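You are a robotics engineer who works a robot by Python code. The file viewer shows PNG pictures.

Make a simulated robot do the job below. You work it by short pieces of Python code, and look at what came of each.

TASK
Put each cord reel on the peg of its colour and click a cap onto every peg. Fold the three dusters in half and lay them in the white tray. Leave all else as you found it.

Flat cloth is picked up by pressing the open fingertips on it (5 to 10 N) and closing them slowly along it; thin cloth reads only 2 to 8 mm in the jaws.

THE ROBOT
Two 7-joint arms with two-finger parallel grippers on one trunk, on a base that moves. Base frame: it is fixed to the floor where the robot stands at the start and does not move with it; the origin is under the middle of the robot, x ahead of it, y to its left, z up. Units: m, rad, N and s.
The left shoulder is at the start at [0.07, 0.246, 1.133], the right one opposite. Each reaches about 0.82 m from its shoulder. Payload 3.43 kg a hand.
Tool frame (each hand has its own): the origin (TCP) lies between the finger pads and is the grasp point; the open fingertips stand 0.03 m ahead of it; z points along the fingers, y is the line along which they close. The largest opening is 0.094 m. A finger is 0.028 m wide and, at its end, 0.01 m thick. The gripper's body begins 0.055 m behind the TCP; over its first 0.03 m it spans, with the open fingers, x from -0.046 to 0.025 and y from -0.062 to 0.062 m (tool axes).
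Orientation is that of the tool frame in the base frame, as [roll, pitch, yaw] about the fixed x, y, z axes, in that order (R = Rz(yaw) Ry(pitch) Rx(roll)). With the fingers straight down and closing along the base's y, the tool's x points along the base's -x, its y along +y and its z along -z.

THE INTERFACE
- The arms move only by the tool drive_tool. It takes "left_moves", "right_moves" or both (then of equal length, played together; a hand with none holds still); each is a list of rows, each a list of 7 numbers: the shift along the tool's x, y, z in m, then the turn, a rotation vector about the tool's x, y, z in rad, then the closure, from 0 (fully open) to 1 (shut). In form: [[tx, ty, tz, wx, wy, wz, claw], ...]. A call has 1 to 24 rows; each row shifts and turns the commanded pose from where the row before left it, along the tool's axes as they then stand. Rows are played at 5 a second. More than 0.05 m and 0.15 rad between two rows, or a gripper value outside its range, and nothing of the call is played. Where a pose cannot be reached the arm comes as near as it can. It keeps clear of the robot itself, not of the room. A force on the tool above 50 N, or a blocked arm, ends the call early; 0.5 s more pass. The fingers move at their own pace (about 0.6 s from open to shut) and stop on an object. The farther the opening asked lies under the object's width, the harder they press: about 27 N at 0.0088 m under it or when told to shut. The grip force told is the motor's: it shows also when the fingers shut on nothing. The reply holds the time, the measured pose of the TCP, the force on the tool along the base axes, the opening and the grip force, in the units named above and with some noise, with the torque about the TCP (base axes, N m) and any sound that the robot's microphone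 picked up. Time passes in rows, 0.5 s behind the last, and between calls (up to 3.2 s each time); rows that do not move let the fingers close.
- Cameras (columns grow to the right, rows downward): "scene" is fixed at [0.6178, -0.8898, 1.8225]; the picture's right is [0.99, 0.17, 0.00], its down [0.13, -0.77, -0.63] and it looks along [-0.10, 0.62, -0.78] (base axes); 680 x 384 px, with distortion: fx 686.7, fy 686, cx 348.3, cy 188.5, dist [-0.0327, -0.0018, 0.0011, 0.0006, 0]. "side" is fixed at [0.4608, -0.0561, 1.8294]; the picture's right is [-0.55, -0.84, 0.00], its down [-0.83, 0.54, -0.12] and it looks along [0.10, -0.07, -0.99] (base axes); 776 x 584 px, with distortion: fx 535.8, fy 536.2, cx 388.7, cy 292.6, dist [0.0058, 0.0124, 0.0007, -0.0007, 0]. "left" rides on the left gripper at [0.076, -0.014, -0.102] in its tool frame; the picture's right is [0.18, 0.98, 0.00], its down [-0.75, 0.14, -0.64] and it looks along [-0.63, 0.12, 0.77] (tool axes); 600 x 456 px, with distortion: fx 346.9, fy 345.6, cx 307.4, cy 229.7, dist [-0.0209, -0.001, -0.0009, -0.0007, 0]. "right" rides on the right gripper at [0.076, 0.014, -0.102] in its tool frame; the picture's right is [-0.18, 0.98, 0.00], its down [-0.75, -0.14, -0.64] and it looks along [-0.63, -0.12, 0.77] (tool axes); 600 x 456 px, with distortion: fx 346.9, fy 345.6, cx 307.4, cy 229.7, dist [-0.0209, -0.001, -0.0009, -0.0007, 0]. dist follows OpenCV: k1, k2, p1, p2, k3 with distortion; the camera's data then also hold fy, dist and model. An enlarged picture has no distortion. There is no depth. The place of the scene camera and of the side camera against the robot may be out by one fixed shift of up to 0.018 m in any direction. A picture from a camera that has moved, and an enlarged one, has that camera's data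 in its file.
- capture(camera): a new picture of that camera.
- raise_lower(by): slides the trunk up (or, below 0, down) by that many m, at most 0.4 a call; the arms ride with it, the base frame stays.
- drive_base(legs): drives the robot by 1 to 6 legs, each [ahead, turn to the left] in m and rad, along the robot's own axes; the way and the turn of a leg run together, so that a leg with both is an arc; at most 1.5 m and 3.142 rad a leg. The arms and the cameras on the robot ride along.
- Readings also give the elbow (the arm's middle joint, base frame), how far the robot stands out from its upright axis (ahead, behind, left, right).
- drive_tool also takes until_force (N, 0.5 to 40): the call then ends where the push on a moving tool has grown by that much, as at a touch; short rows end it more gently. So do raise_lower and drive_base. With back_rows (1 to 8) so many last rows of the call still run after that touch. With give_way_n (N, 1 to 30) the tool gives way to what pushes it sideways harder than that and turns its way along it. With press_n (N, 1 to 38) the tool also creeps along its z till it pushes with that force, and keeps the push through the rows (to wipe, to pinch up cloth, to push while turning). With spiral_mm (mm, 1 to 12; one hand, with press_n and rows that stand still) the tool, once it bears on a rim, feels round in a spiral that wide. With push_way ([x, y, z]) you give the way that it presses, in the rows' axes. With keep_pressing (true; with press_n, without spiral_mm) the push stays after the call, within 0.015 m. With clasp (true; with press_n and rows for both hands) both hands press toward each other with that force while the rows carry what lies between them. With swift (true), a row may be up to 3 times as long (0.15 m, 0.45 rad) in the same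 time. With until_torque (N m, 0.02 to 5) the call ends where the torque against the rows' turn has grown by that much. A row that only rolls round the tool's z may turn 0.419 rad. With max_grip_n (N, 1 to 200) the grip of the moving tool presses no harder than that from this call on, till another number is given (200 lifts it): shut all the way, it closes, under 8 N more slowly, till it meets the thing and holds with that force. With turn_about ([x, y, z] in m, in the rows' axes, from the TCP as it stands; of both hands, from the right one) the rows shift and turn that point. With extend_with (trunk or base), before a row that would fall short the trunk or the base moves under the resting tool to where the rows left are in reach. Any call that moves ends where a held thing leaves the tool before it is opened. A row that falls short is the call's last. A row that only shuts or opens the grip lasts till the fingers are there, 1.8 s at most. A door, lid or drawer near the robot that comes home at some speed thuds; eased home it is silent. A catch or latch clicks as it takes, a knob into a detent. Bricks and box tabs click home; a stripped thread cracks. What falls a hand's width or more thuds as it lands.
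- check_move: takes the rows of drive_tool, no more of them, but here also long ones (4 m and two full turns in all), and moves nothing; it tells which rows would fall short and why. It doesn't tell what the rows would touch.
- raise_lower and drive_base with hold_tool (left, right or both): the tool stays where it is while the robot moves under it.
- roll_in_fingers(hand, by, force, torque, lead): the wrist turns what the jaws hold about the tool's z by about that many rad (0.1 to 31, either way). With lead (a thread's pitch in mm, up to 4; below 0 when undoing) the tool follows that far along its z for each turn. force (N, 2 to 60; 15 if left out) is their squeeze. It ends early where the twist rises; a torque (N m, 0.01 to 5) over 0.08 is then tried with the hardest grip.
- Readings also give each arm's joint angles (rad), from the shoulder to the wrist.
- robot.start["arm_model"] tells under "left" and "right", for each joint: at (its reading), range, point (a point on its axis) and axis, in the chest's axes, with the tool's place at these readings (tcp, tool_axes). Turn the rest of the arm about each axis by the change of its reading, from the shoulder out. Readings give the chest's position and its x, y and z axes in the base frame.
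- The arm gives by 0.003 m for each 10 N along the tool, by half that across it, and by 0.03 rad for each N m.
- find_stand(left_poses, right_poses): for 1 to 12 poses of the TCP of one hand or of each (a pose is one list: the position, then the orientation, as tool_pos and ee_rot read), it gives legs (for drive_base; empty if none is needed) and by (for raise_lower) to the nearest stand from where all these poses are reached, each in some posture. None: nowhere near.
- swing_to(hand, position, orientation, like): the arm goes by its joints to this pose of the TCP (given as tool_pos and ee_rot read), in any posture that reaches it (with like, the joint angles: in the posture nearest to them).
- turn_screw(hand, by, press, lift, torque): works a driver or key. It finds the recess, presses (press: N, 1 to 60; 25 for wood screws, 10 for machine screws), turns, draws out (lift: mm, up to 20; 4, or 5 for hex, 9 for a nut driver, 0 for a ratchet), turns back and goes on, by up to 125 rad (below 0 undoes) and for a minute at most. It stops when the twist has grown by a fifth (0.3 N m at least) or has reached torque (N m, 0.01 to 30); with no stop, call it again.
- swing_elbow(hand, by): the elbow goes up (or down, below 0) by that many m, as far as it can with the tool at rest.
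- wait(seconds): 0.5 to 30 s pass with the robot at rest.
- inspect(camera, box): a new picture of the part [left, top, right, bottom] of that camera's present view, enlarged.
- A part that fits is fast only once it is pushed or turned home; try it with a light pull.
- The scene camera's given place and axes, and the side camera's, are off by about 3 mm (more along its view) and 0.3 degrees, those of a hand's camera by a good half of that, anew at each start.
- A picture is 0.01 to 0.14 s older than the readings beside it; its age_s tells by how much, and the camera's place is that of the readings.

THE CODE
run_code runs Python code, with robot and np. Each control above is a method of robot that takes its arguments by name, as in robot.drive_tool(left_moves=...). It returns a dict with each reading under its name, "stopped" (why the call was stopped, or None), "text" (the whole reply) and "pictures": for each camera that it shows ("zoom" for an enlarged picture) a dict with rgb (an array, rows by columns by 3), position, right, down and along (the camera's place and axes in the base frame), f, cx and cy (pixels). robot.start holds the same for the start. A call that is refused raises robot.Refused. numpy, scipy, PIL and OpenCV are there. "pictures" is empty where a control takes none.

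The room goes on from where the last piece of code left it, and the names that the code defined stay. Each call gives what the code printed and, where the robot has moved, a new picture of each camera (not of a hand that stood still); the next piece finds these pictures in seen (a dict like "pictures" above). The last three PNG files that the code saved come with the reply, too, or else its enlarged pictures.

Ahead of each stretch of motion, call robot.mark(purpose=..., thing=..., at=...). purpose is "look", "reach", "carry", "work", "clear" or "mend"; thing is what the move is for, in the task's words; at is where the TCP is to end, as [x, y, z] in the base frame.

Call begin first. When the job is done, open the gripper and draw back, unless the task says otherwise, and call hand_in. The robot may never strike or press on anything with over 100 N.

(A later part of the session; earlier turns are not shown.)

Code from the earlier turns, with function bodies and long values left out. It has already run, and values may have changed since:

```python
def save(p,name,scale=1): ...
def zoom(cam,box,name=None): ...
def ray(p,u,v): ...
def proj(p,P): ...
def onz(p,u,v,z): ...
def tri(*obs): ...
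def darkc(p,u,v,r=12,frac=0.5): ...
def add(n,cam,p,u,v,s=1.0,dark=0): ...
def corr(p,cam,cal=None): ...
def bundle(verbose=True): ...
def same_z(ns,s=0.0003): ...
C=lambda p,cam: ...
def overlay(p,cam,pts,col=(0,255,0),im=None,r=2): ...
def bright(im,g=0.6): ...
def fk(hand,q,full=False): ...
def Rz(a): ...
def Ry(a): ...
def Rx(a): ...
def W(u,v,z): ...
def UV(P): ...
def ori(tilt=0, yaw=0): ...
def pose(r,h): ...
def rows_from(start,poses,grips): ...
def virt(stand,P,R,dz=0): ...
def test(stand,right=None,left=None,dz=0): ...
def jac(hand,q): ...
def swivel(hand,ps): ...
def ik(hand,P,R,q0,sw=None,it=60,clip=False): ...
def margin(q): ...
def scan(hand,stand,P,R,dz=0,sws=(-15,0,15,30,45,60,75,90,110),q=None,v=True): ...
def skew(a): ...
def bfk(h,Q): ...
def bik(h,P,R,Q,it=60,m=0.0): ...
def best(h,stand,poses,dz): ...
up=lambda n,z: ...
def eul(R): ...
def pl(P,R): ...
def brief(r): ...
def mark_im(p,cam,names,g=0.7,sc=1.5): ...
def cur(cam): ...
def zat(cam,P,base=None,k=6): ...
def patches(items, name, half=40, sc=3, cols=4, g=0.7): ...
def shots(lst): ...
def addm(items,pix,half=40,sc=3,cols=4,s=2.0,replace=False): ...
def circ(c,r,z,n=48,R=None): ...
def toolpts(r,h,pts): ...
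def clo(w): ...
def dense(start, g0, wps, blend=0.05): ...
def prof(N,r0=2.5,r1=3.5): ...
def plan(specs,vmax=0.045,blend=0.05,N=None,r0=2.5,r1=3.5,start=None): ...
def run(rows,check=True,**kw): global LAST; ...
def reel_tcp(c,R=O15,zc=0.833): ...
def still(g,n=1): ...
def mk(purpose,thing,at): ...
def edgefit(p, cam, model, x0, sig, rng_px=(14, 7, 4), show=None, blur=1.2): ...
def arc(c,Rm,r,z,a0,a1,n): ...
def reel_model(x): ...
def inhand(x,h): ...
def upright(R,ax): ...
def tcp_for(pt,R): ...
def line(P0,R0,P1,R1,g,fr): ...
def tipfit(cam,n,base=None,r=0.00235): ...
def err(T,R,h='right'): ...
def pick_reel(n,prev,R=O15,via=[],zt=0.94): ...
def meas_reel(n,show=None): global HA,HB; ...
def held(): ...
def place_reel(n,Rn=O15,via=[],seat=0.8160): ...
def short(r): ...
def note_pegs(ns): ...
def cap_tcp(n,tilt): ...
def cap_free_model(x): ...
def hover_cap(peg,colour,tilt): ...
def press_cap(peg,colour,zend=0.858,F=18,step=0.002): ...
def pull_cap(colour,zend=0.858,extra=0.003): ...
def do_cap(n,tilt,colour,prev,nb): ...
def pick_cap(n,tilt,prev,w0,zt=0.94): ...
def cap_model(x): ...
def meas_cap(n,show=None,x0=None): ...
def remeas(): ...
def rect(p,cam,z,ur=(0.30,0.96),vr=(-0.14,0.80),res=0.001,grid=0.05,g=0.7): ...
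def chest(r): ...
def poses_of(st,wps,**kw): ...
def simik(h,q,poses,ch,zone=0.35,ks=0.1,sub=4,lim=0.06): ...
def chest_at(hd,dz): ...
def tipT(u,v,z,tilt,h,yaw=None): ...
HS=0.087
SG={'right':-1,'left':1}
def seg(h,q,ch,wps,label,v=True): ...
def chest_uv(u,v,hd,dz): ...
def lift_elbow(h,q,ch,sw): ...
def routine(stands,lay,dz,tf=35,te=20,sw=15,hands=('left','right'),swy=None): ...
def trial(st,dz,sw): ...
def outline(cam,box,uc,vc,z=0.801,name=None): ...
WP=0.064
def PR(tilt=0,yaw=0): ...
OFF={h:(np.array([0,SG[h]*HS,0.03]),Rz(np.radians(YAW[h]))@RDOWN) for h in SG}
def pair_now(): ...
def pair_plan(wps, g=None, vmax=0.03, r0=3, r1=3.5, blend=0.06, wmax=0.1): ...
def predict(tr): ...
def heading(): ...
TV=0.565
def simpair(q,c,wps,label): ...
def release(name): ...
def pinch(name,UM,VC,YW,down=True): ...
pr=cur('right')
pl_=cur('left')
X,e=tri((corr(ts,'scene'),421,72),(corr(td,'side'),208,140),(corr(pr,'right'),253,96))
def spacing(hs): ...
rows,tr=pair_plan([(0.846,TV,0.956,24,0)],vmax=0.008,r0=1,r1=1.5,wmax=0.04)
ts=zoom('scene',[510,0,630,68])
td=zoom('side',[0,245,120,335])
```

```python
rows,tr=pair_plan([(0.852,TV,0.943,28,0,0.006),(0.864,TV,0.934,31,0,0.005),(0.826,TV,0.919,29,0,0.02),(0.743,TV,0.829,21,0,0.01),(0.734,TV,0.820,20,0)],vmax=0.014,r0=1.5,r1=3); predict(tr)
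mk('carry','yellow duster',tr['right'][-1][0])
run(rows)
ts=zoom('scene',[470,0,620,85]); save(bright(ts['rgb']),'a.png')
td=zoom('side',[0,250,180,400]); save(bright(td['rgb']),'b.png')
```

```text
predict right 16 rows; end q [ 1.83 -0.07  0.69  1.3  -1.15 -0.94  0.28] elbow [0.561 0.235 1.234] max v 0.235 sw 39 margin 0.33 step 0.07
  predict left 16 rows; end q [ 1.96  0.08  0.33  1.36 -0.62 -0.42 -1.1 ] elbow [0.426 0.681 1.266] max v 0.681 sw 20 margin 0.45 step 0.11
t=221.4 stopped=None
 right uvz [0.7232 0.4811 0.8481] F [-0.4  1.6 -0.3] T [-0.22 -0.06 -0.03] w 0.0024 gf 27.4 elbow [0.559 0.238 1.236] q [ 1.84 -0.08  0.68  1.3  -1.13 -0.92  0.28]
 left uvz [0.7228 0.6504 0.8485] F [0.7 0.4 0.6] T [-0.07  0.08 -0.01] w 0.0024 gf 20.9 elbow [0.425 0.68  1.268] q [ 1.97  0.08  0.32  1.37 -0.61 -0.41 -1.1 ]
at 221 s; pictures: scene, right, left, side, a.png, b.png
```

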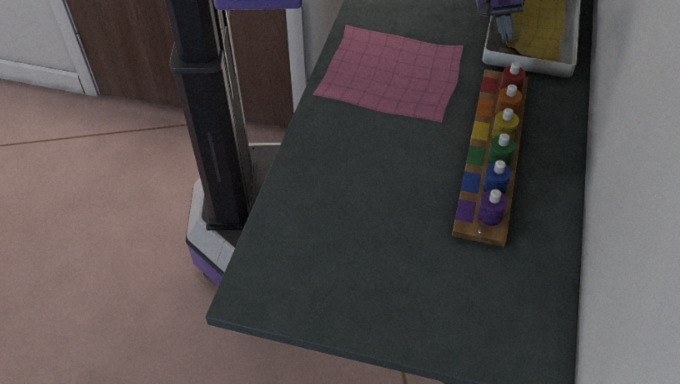

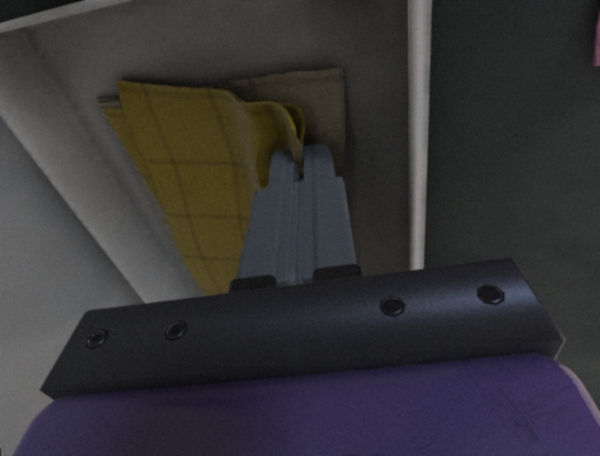

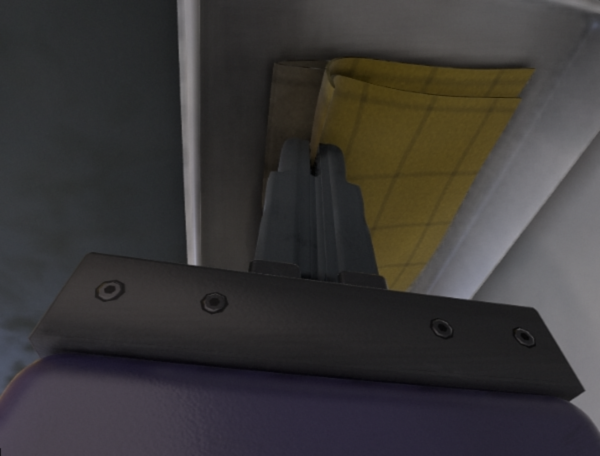

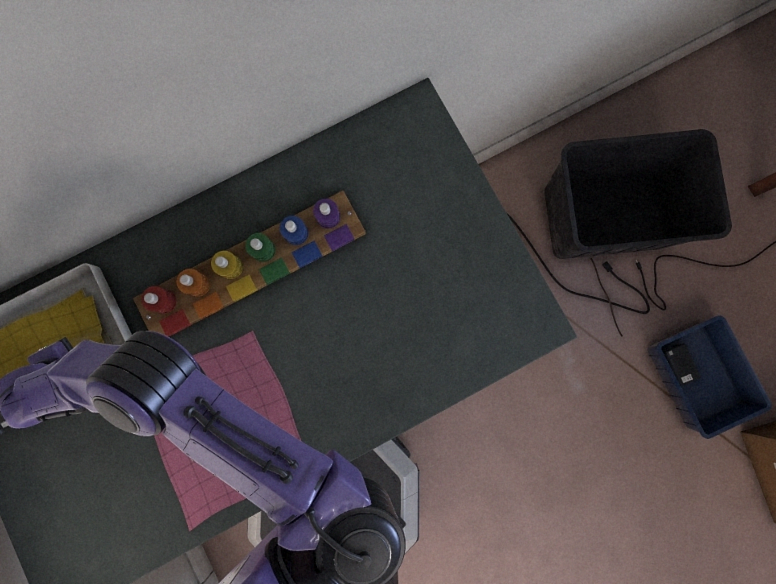

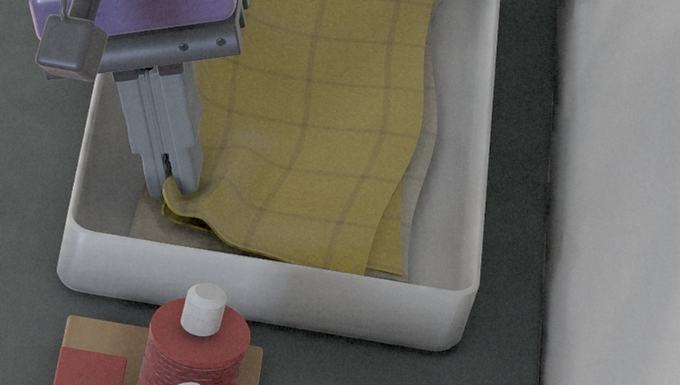

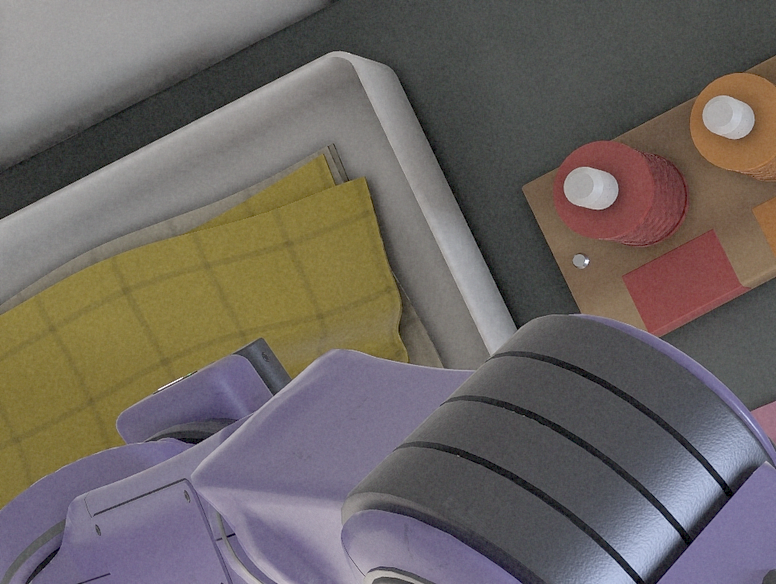

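```python
mk('clear','yellow duster',W(0.70,TV-HS,0.92))
g=clo(0.022)
run({'right_moves':still(g,2),'left_moves':still(g,2)},check=False,max_grip_n=200)
spacing(0.087)
rows,tr=pair_plan([(0.716,TV,0.888,20,0,0.03),(0.60,0.50,0.89,8,0)],g=[clo(0.022),clo(WP)],vmax=0.04); predict(tr)
mk('reach','pink duster',tipT(0.489,0.234,0.801,0,'right')[0])
run(rows)
def traypics():
    a=rect(zoom('scene',[470,0,620,85]),'scene',0.81,(0.67,0.90),(0.39,0.74),res=0.0006,grid=0.02)
    b=rect(zoom('side',[0,250,200,430]),'side',0.81,(0.67,0.90),(0.39,0.74),res=0.0006,grid=0.02)
    save(bright(zoom('scene',[470,0,620,85])['rgb']),'a.png',1.3); save(bright(zoom('side',[0,250,180,400])['rgb']),'b.png'); save(np.vstack([a,b]),'c.png')
traypics()
```

```text
t=222.2 stopped=None
 right uvz [0.7234 0.4811 0.8485] F [-0.3  1.7 -0.5] T [-0.26 -0.03 -0.06] w 0.0224 gf 0.1 elbow [0.559 0.238 1.236] q [ 1.84 -0.08  0.68  1.3  -1.13 -0.92  0.27]
 left uvz [0.723  0.6505 0.8482] F [0.7 0.3 0.1] T [-0.05  0.1  -0.01] w 0.0224 gf 0.0 elbow [0.425 0.68  1.267] q [ 1.97  0.08  0.32  1.36 -0.61 -0.41 -1.1 ] 
  left_mean force: [0.89, 0.15, 0.4] 
  right_mean force: [-0.25, 1.66, -0.31]
  predict right 8 rows; end q [ 2.18  0.16  0.76  1.93 -1.01 -0.95  0.4 ] elbow [0.547 0.162 1.33 ] max v 0.235 sw 40 margin 0.33 step 0.13
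  predict left 8 rows; end q [ 2.38  0.04  0.36  1.9  -0.5  -0.53 -0.93] elbow [0.373 0.653 1.372] max v 0.684 sw 16 margin 0.44 step 0.11
t=224.5 stopped=None
 right uvz [0.5955 0.413  0.9202] F [-0.5  0.9 -0.4] T [-0.13 -0.06 -0.01] w 0.0644 gf 0.1 elbow [0.546 0.162 1.33 ] q [ 2.18  0.16  0.76  1.93 -1.   -0.95  0.39]
 left uvz [0.5959 0.5863 0.92  ] F [ 0.5  0.7 -0.4] T [-0.09  0.06  0.  ] w 0.0624 gf 0.0 elbow [0.372 0.656 1.371] q [ 2.38  0.05  0.37  1.9  -0.53 -0.54 -0.9 ]
at 225 s; pictures: scene, right, left, side, a.png, b.png, c.png
```

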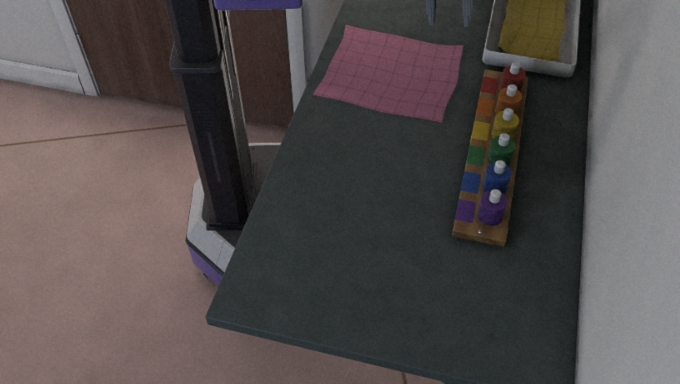

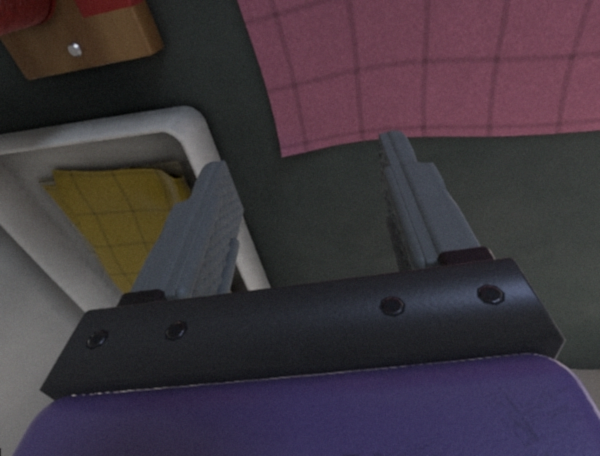

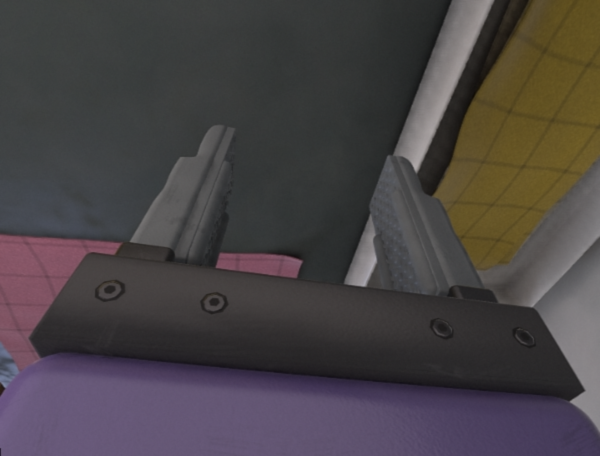

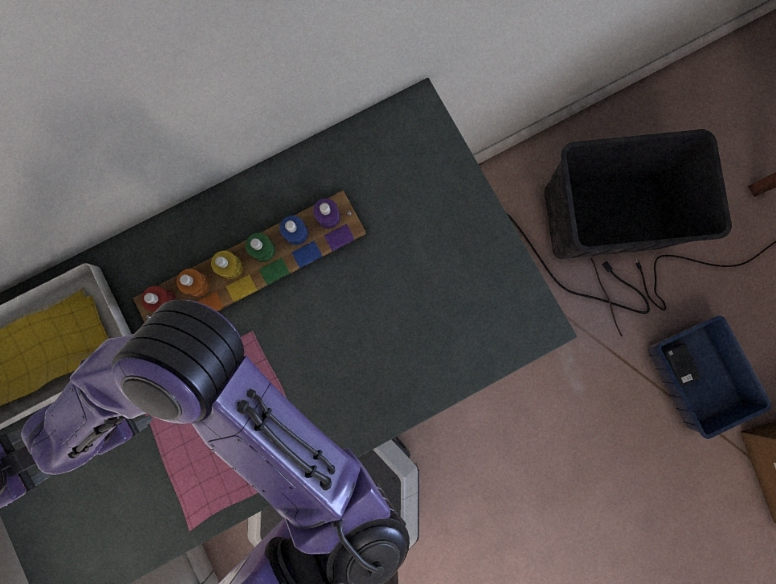

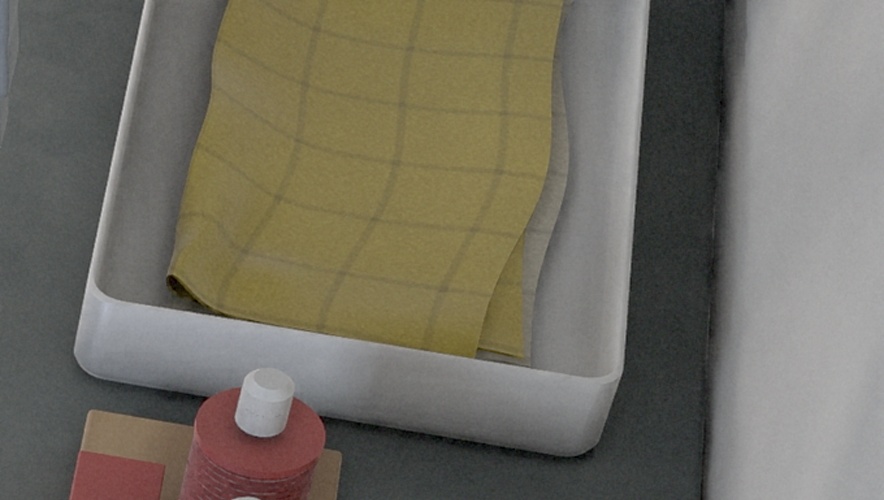

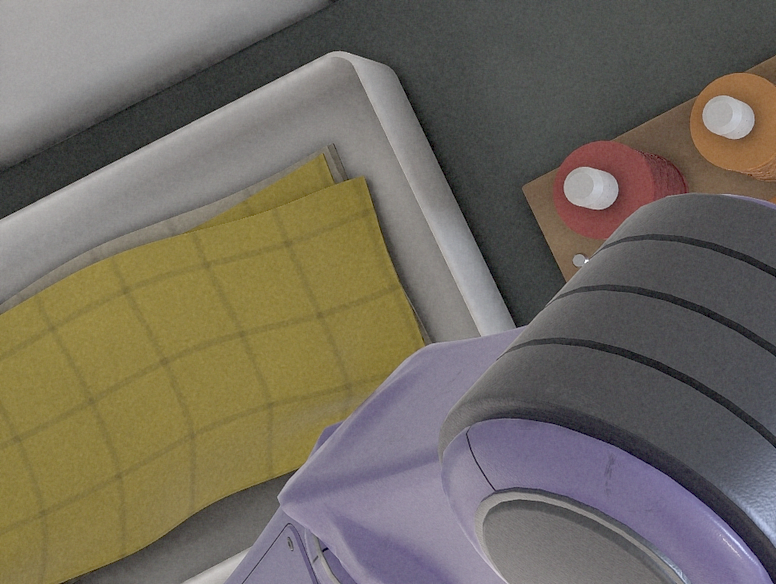

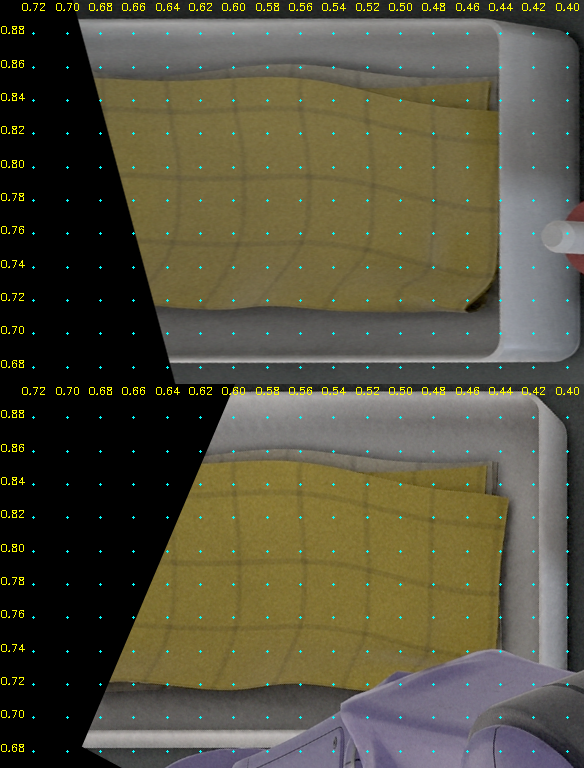

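```python
UM,VC,YW=0.4932,0.321,-2.8
mk('reach','pink duster',tipT(0.489,0.234,0.801,0,'right')[0])
LAST=robot.drive_base(legs=[[0.0,float(np.radians(1-heading()))]]); short(LAST); print(heading(),UV(pair_now()[0]))
rows,tr=pair_plan([(UM+0.005,VC,0.86,0,YW,0.035),(UM,VC,0.8065,0,YW)],vmax=0.035); predict(tr)
run(rows)
ims=[rect(cur(h),h,0.801,(0.33,0.66),(VC+SG[h]*HS-0.06,VC+SG[h]*HS+0.06),res=0.0005,grid=0.02) for h in ('left','right')]
save(np.hstack(ims),'c.png')
```

```text
t=226.3 stopped=None
 right uvz [0.6012 0.2953 0.9197] F [-0.4  0.9 -1.1] T [-0.14 -0.06  0.  ] w 0.0644 gf 0.0 elbow [0.487 0.068 1.33 ] q [ 2.18  0.16  0.76  1.92 -1.   -0.95  0.39]
 left uvz [0.6478 0.4621 0.9203] F [0.4 0.3 0.5] T [-0.05  0.06 -0.01] w 0.0624 gf 0.1 elbow [0.45  0.589 1.371] q [ 2.38  0.05  0.37  1.9  -0.53 -0.54 -0.9 ]
0.8939717627287395 [0.6285 0.3776 0.8903]
  predict right 9 rows; end q [ 2.08  0.25  0.59  2.24 -1.44 -0.73  0.44] elbow [0.499 0.037 1.298] max v 0.064 sw 42 margin 0.24 step 0.11
  predict left 9 rows; end q [ 2.34 -0.33  0.45  2.14 -0.53 -0.22 -0.46] elbow [0.444 0.478 1.35 ] max v 0.585 sw 7 margin 0.07 step 0.08
t=229.3 stopped=None
 right uvz [0.4884 0.2348 0.8366] F [ 0.1  0.5 -0.3] T [-0.05  0.01  0.01] w 0.0644 gf 0.1 elbow [0.5   0.039 1.299] q [ 2.08  0.25  0.59  2.24 -1.45 -0.73  0.45]
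 left uvz [0.4974 0.4078 0.8364] F [-0.4 -0.  -0.2] T [-0.01 -0.05  0.01] w 0.0624 gf 0.2 elbow [0.475 0.541 1.334] q [ 2.22 -0.1   0.53  2.14 -1.13 -0.44  0.1 ]
at 229 s; pictures: scene, right, left, side, c.png
```

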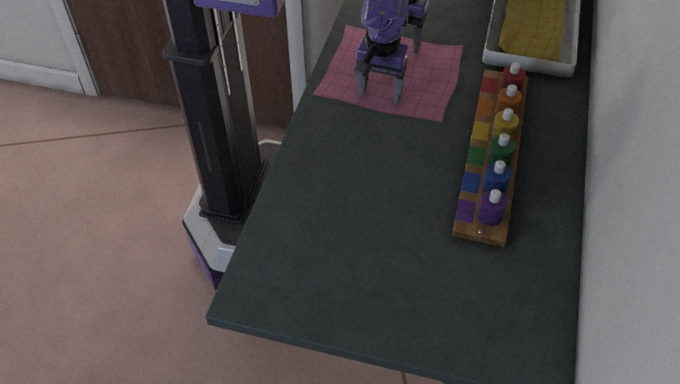

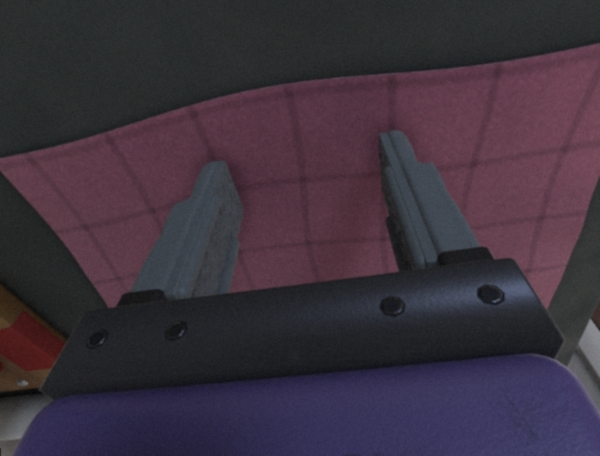

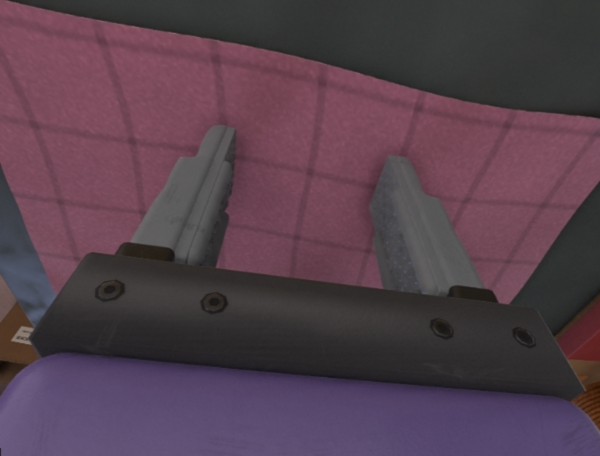

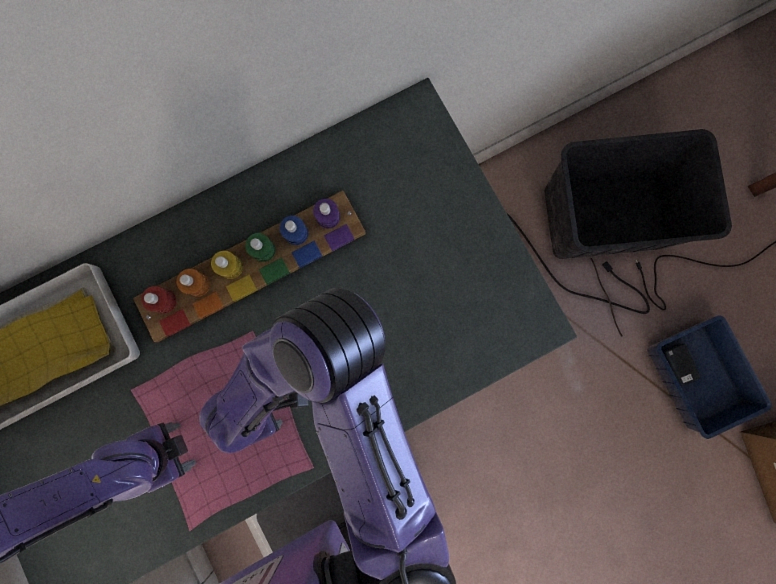

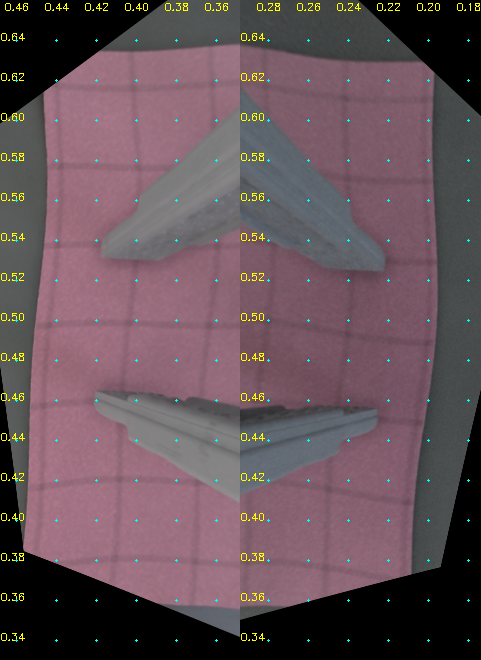

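```python
mk('work','pink duster',tipT(0.489,0.234,0.801,0,'right')[0])
gs=[clo(WP)]*5+[clo(w) for w in np.linspace(WP,0.0155,8)[1:]]+[1.0,1.0]
rr=[[0,0,0,0,0,0,float(x)] for x in gs]
run({'right_moves':rr,'left_moves':rr},check=False,press_n=7)
ims=[rect(cur(h),h,0.801,(0.33,0.66),(VC+SG[h]*HS-0.06,VC+SG[h]*HS+0.06),res=0.0005,grid=0.02) for h in ('left','right')]
save(np.hstack(ims),'c.png')
```

```text
t=235.7 stopped=None
 right uvz [0.4879 0.235  0.8313] F [-1.   1.5  8.9] T [-0.13  0.1  -0.03] w 0.0024 gf 26.9 elbow [0.501 0.042 1.296] q [ 2.07  0.23  0.58  2.23 -1.46 -0.71  0.45]
 left uvz [0.4966 0.408  0.831 ] F [0.7 0.8 4.1] T [-0.17 -0.04 -0.02] w 0.0024 gf 24.4 elbow [0.475 0.534 1.331] q [ 2.21 -0.13  0.52  2.13 -1.14 -0.41  0.12] 
  left_mean force: [-0.02, 0.43, 6.21] 
  right_mean force: [0.15, 0.71, 6.22]
at 236 s; pictures: scene, right, left, side, c.png
```

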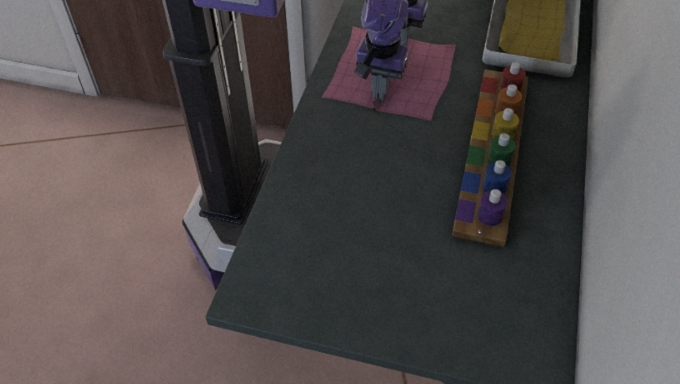

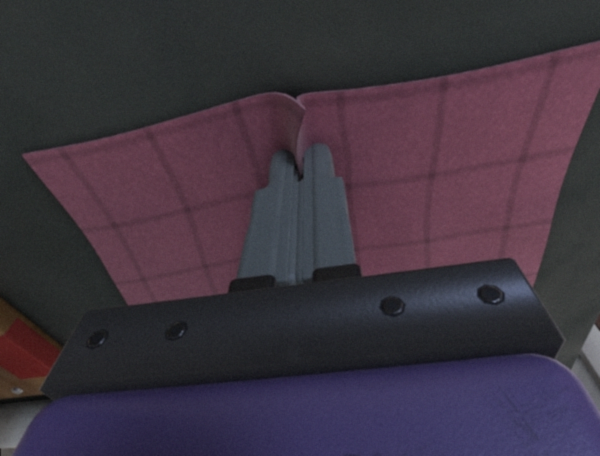

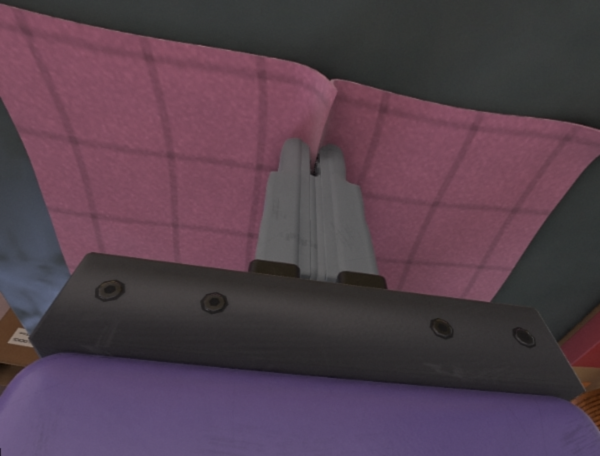

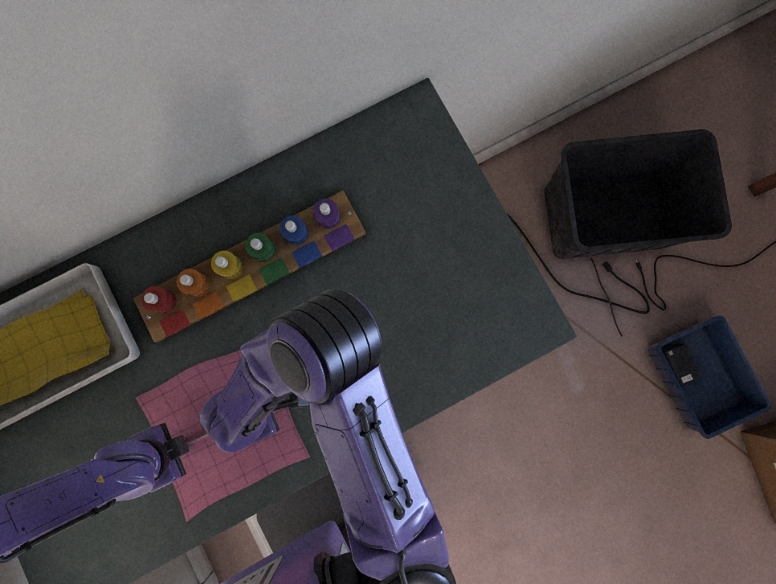

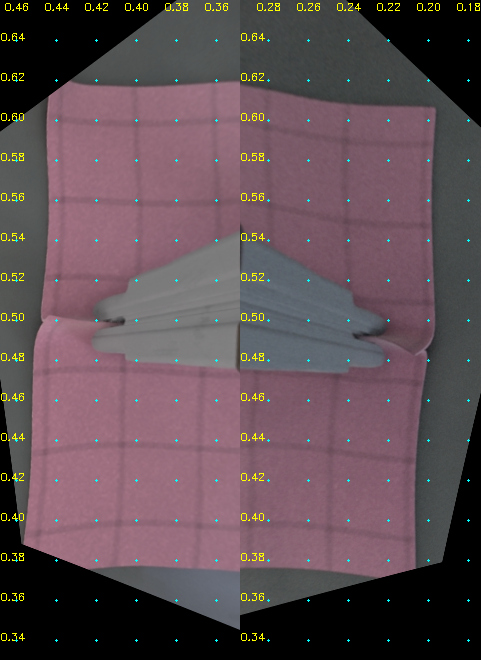

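```python
spacing(0.0860)
rows,tr=pair_plan([(UM+0.004,VC,0.93,0,YW,0.04),(UM+0.03,VC,0.99,0,YW)],vmax=0.02,r0=3,r1=3); predict(tr)
mk('work','pink duster',tr['right'][-1][0])
run(rows)
save(bright(zoom('scene',[300,0,480,135])['rgb']),'a.png')
mk('carry','pink duster',W(0.73,TV-HS,0.855))
LAST=robot.drive_base(legs=[[0.0,float(np.radians(16-heading()))]]); short(LAST); print(heading(),UV(pair_now()[0]))
for wp in ([(0.845,TV,0.99,30,0,0.03),(0.852,TV,0.956,30,0)],[(0.74,0.53,0.99,18,3,0.06),(0.845,TV,0.99,30,0,0.03),(0.852,TV,0.956,30,0)]):
    rows,tr=pair_plan(wp,vmax=0.026); predict(tr)
```

```text
predict right 13 rows; end q [ 2.49  0.53  0.81  2.27 -0.69 -1.18  0.09] elbow [ 0.413 -0.037  1.376] max v 0.040 sw 46 margin 0.17 step 0.08
  predict left 13 rows; end q [ 2.53  0.32  0.8   2.17 -0.56 -1.06 -0.14] elbow [0.406 0.656 1.4  ] max v 0.656 sw 36 margin 0.27 step 0.06
t=239.0 stopped=None
 right uvz [0.5197 0.2343 1.0178] F [-0.5  1.4 -0.9] T [-0.07 -0.07 -0.01] w 0.0024 gf 26.8 elbow [ 0.414 -0.035  1.378] q [ 2.5   0.52  0.8   2.28 -0.7  -1.16  0.08]
 left uvz [0.5284 0.4076 1.0173] F [-0.6  0.2 -0.8] T [-0.17 -0.1  -0.02] w 0.0024 gf 24.8 elbow [0.407 0.653 1.402] q [ 2.54  0.31  0.78  2.17 -0.55 -1.04 -0.16]
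t=241.5 stopped=None
 right uvz [0.5336 0.3299 1.0171] F [-0.2  1.5 -1. ] T [-0.17 -0.03 -0.01] w 0.0024 gf 26.5 elbow [0.501 0.042 1.378] q [ 2.5   0.53  0.8   2.28 -0.7  -1.16  0.07]
 left uvz [0.4968 0.4989 1.017 ] F [-0.2  0.4 -0.2] T [-0.11 -0.05 -0.02] w 0.0024 gf 24.6 elbow [0.316 0.704 1.402] q [ 2.54  0.31  0.78  2.17 -0.55 -1.04 -0.16]
16.022287425247765 [0.5151 0.4144 0.9871]
  predict right 19 rows; end q [ 1.95 -0.06  0.72  1.03 -0.99 -1.07  0.01] elbow [0.555 0.227 1.267] max v 0.227 sw 37 margin 0.25 step 0.10
  predict left 19 rows; end q [ 1.84  0.21  0.85  0.95 -0.89 -0.85 -1.  ] elbow [0.424 0.705 1.24 ] max v 0.725 sw 50 margin 0.36 step 0.10
  predict right 19 rows; end q [ 1.95 -0.06  0.71  1.03 -0.98 -1.06  0.  ] elbow [0.554 0.228 1.267] max v 0.228 sw 36 margin 0.25 step 0.10
  predict left 19 rows; end q [ 1.84  0.21  0.84  0.95 -0.89 -0.85 -1.  ] elbow [0.424 0.705 1.241] max v 0.730 sw 49 margin 0.36 step 0.11
at 242 s; pictures: scene, right, left, side, a.png
```

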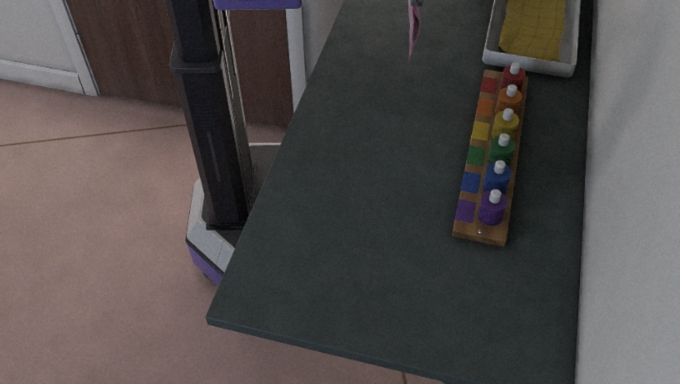

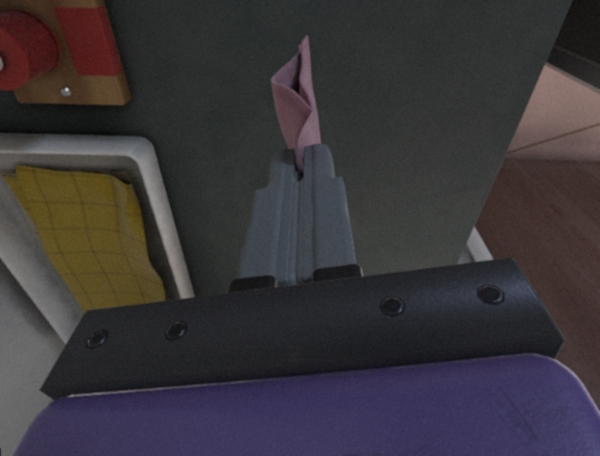

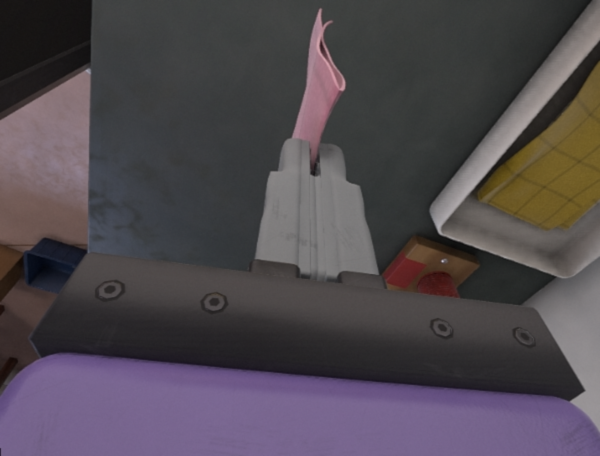

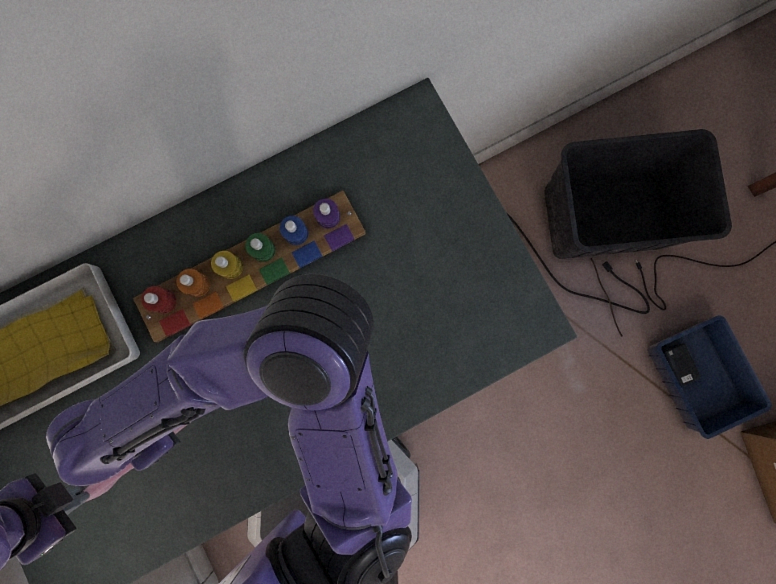

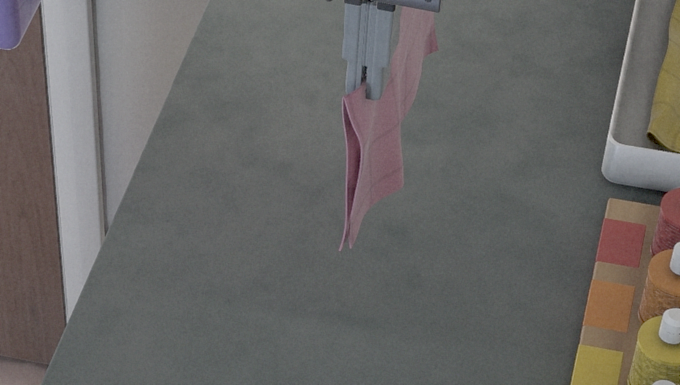

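```python
rows,tr=pair_plan([(0.845,TV,0.99,27,0,0.03),(0.852,TV,0.952,27,0)],vmax=0.026); predict(tr)
mk('carry','pink duster',W(0.73,TV-HS,0.855))
run(rows)
ts=zoom('scene',[510,0,630,68]); td=zoom('side',[0,245,120,335])
save(bright(ts['rgb']),'a.png'); save(bright(td['rgb']),'b.png')
```

```text
predict right 19 rows; end q [ 1.91 -0.06  0.75  0.96 -0.92 -1.11 -0.06] elbow [0.557 0.228 1.258] max v 0.228 sw 39 margin 0.25 step 0.12
  predict left 19 rows; end q [ 1.81  0.18  0.87  0.86 -0.82 -0.94 -1.04] elbow [0.43  0.696 1.231] max v 0.723 sw 50 margin 0.36 step 0.13
t=246.3 stopped=None
 right uvz [0.8387 0.4792 0.9789] F [-0.7  2.5 -0.1] T [-0.3  -0.06 -0.08] w 0.0024 gf 27.4 elbow [0.556 0.23  1.259] q [ 1.92 -0.07  0.73  0.96 -0.9  -1.11 -0.07]
 left uvz [0.8385 0.6519 0.9788] F [ 0.6  0.1 -0.5] T [-0.11  0.06  0.  ] w 0.0024 gf 24.8 elbow [0.43  0.694 1.234] q [ 1.82  0.17  0.84  0.86 -0.79 -0.94 -1.04]
at 247 s; pictures: scene, right, left, side, a.png, b.png
```

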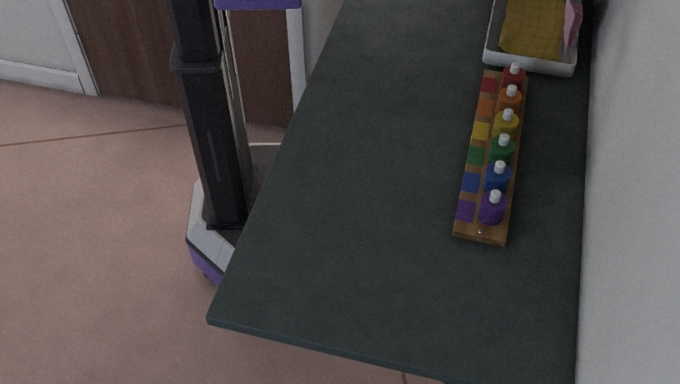

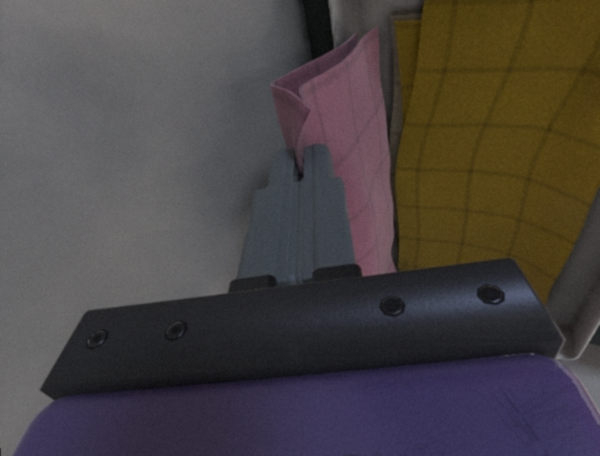

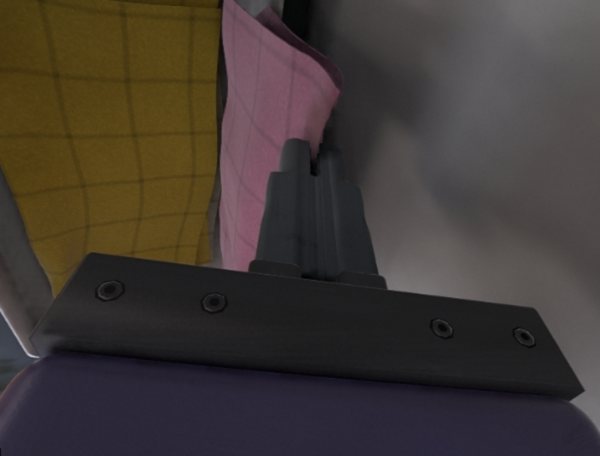

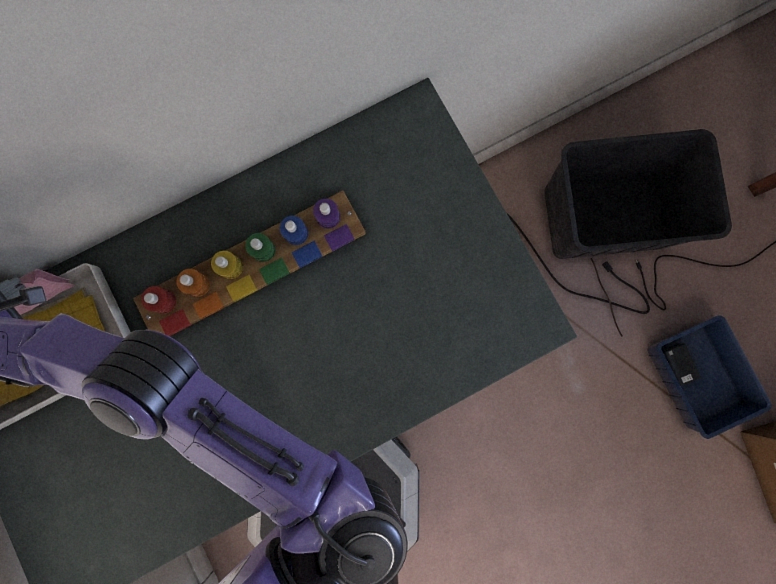

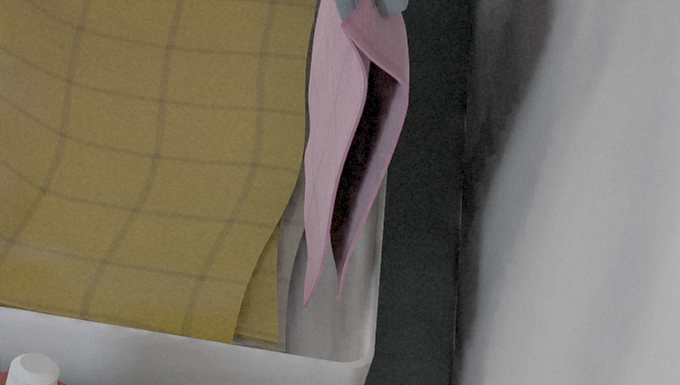

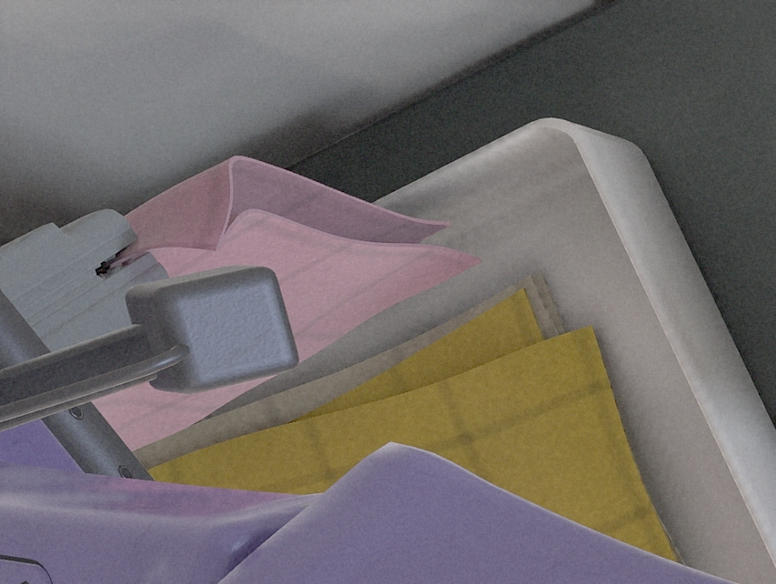

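```python
rows,tr=pair_plan([(0.856,TV,0.934,28,0,0.008),(0.826,TV,0.917,28,0,0.02),(0.742,TV,0.833,25,0,0.01),(0.733,TV,0.824,25,0)],vmax=0.014,r0=2,r1=3); predict(tr)
mk('carry','pink duster',tr['right'][-1][0])
run(rows)
ts=zoom('scene',[470,0,620,85]); save(bright(ts['rgb']),'a.png',1.3)
td=zoom('side',[0,250,180,400]); save(bright(td['rgb']),'b.png')
```

```text
predict right 16 rows; end q [ 1.88 -0.11  0.65  1.37 -1.27 -0.9   0.43] elbow [0.554 0.242 1.246] max v 0.243 sw 35 margin 0.28 step 0.06
  predict left 16 rows; end q [ 1.95  0.24  0.47  1.46 -1.22 -0.41 -0.67] elbow [0.413 0.719 1.261] max v 0.724 sw 31 margin 0.57 step 0.09
t=250.3 stopped=None
 right uvz [0.7208 0.4796 0.8506] F [-0.8  1.9 -0.2] T [-0.28 -0.08 -0.07] w 0.0024 gf 27.0 elbow [0.543 0.258 1.255] q [ 1.92 -0.19  0.56  1.36 -1.18 -0.82  0.39]
 left uvz [0.7209 0.6509 0.851 ] F [0.9 0.6 0.5] T [-0.11  0.14 -0.02] w 0.0024 gf 24.3 elbow [0.41  0.725 1.257] q [ 1.93  0.26  0.5   1.46 -1.25 -0.43 -0.65]
at 250 s; pictures: scene, right, left, side, a.png, b.png
```

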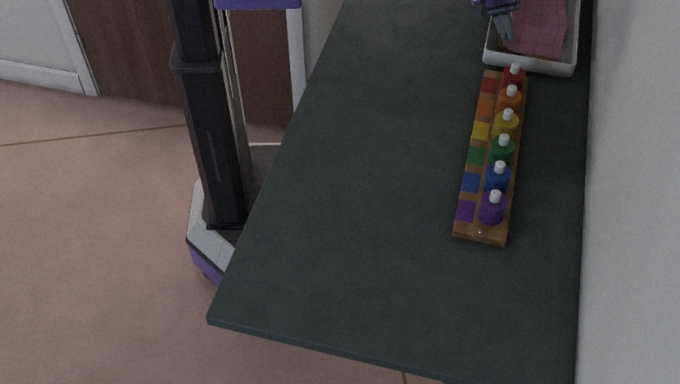

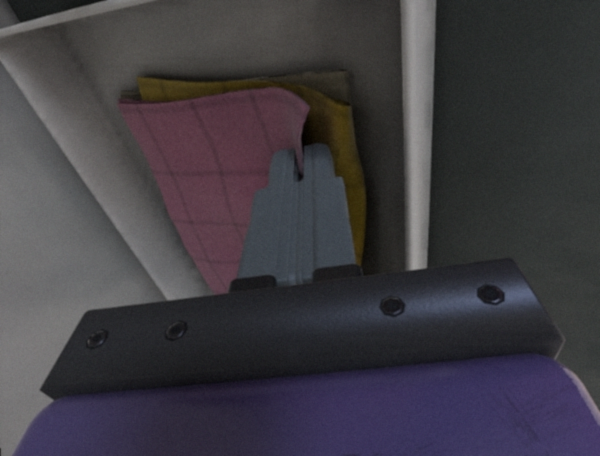

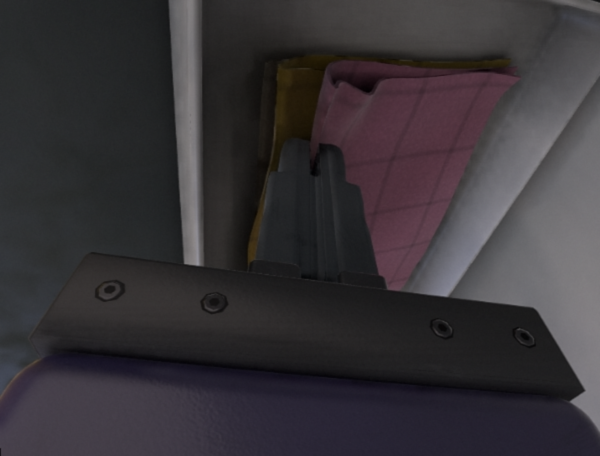

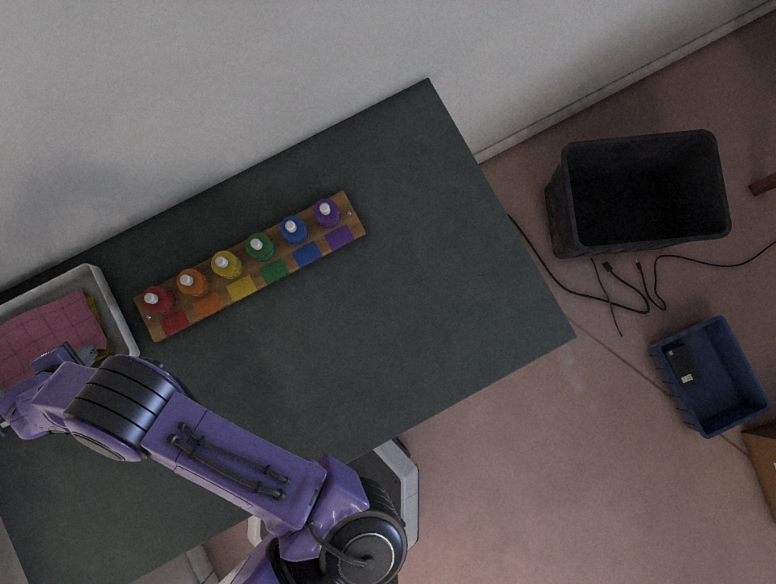

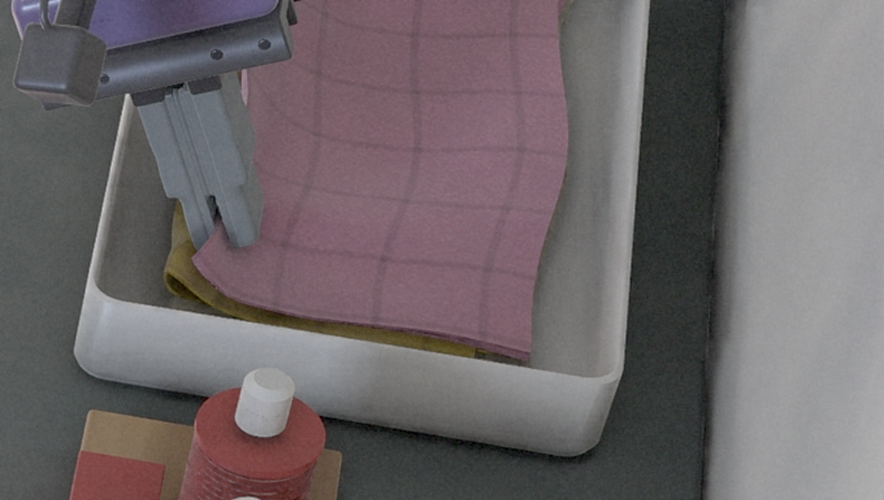

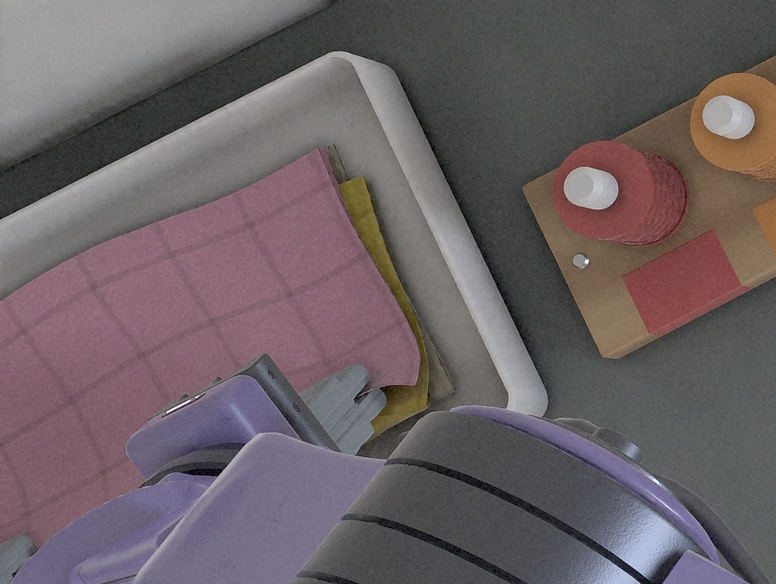

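```python
mk('clear','pink duster',W(0.69,TV-HS,0.95))
g=clo(0.02)
run({'right_moves':still(g,2),'left_moves':still(g,2)},check=False)
spacing(0.087)
rows,tr=pair_plan([(0.715,TV,0.88,24,0,0.02),(0.70,TV-0.015,0.935,12,0)],g=[clo(0.02),clo(0.05)],vmax=0.03); predict(tr)
run(rows)
traypics()
```

```text
t=251.1 stopped=None
 right uvz [0.7204 0.4794 0.8505] F [-0.7  1.7  0.2] T [-0.27 -0.1  -0.08] w 0.0204 gf 0.0 elbow [0.543 0.258 1.256] q [ 1.92 -0.19  0.56  1.36 -1.18 -0.82  0.39]
 left uvz [0.7207 0.6518 0.8507] F [0.8 0.5 0.3] T [-0.08  0.1  -0.01] w 0.0204 gf 0.0 elbow [0.41  0.725 1.257] q [ 1.93  0.26  0.5   1.46 -1.25 -0.43 -0.65] 
  left_mean force: [0.92, 0.45, 0.55] 
  right_mean force: [-0.35, 1.94, 0.24]
  predict right 7 rows; end q [ 2.09  0.09  0.83  1.51 -0.83 -1.15  0.17] elbow [0.552 0.185 1.309] max v 0.253 sw 42 margin 0.24 step 0.12
  predict left 7 rows; end q [ 2.13  0.37  0.67  1.52 -0.77 -0.98 -0.8 ] elbow [0.377 0.741 1.309] max v 0.744 sw 43 margin 0.68 step 0.18
t=253.3 stopped=None
 right uvz [0.694  0.4623 0.9638] F [-0.3  2.1 -0.9] T [-0.3  -0.07 -0.05] w 0.0508 gf 0.0 elbow [0.546 0.191 1.316] q [ 2.13  0.06  0.78  1.51 -0.78 -1.1   0.13]
 left uvz [0.6938 0.6371 0.9651] F [ 0.4  1.  -0.6] T [-0.16  0.04 -0.05] w 0.0504 gf 0.1 elbow [0.377 0.74  1.311] q [ 2.14  0.36  0.66  1.52 -0.76 -0.97 -0.81]
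at 253 s; pictures: scene, right, left, side, a.png, b.png, c.png
```

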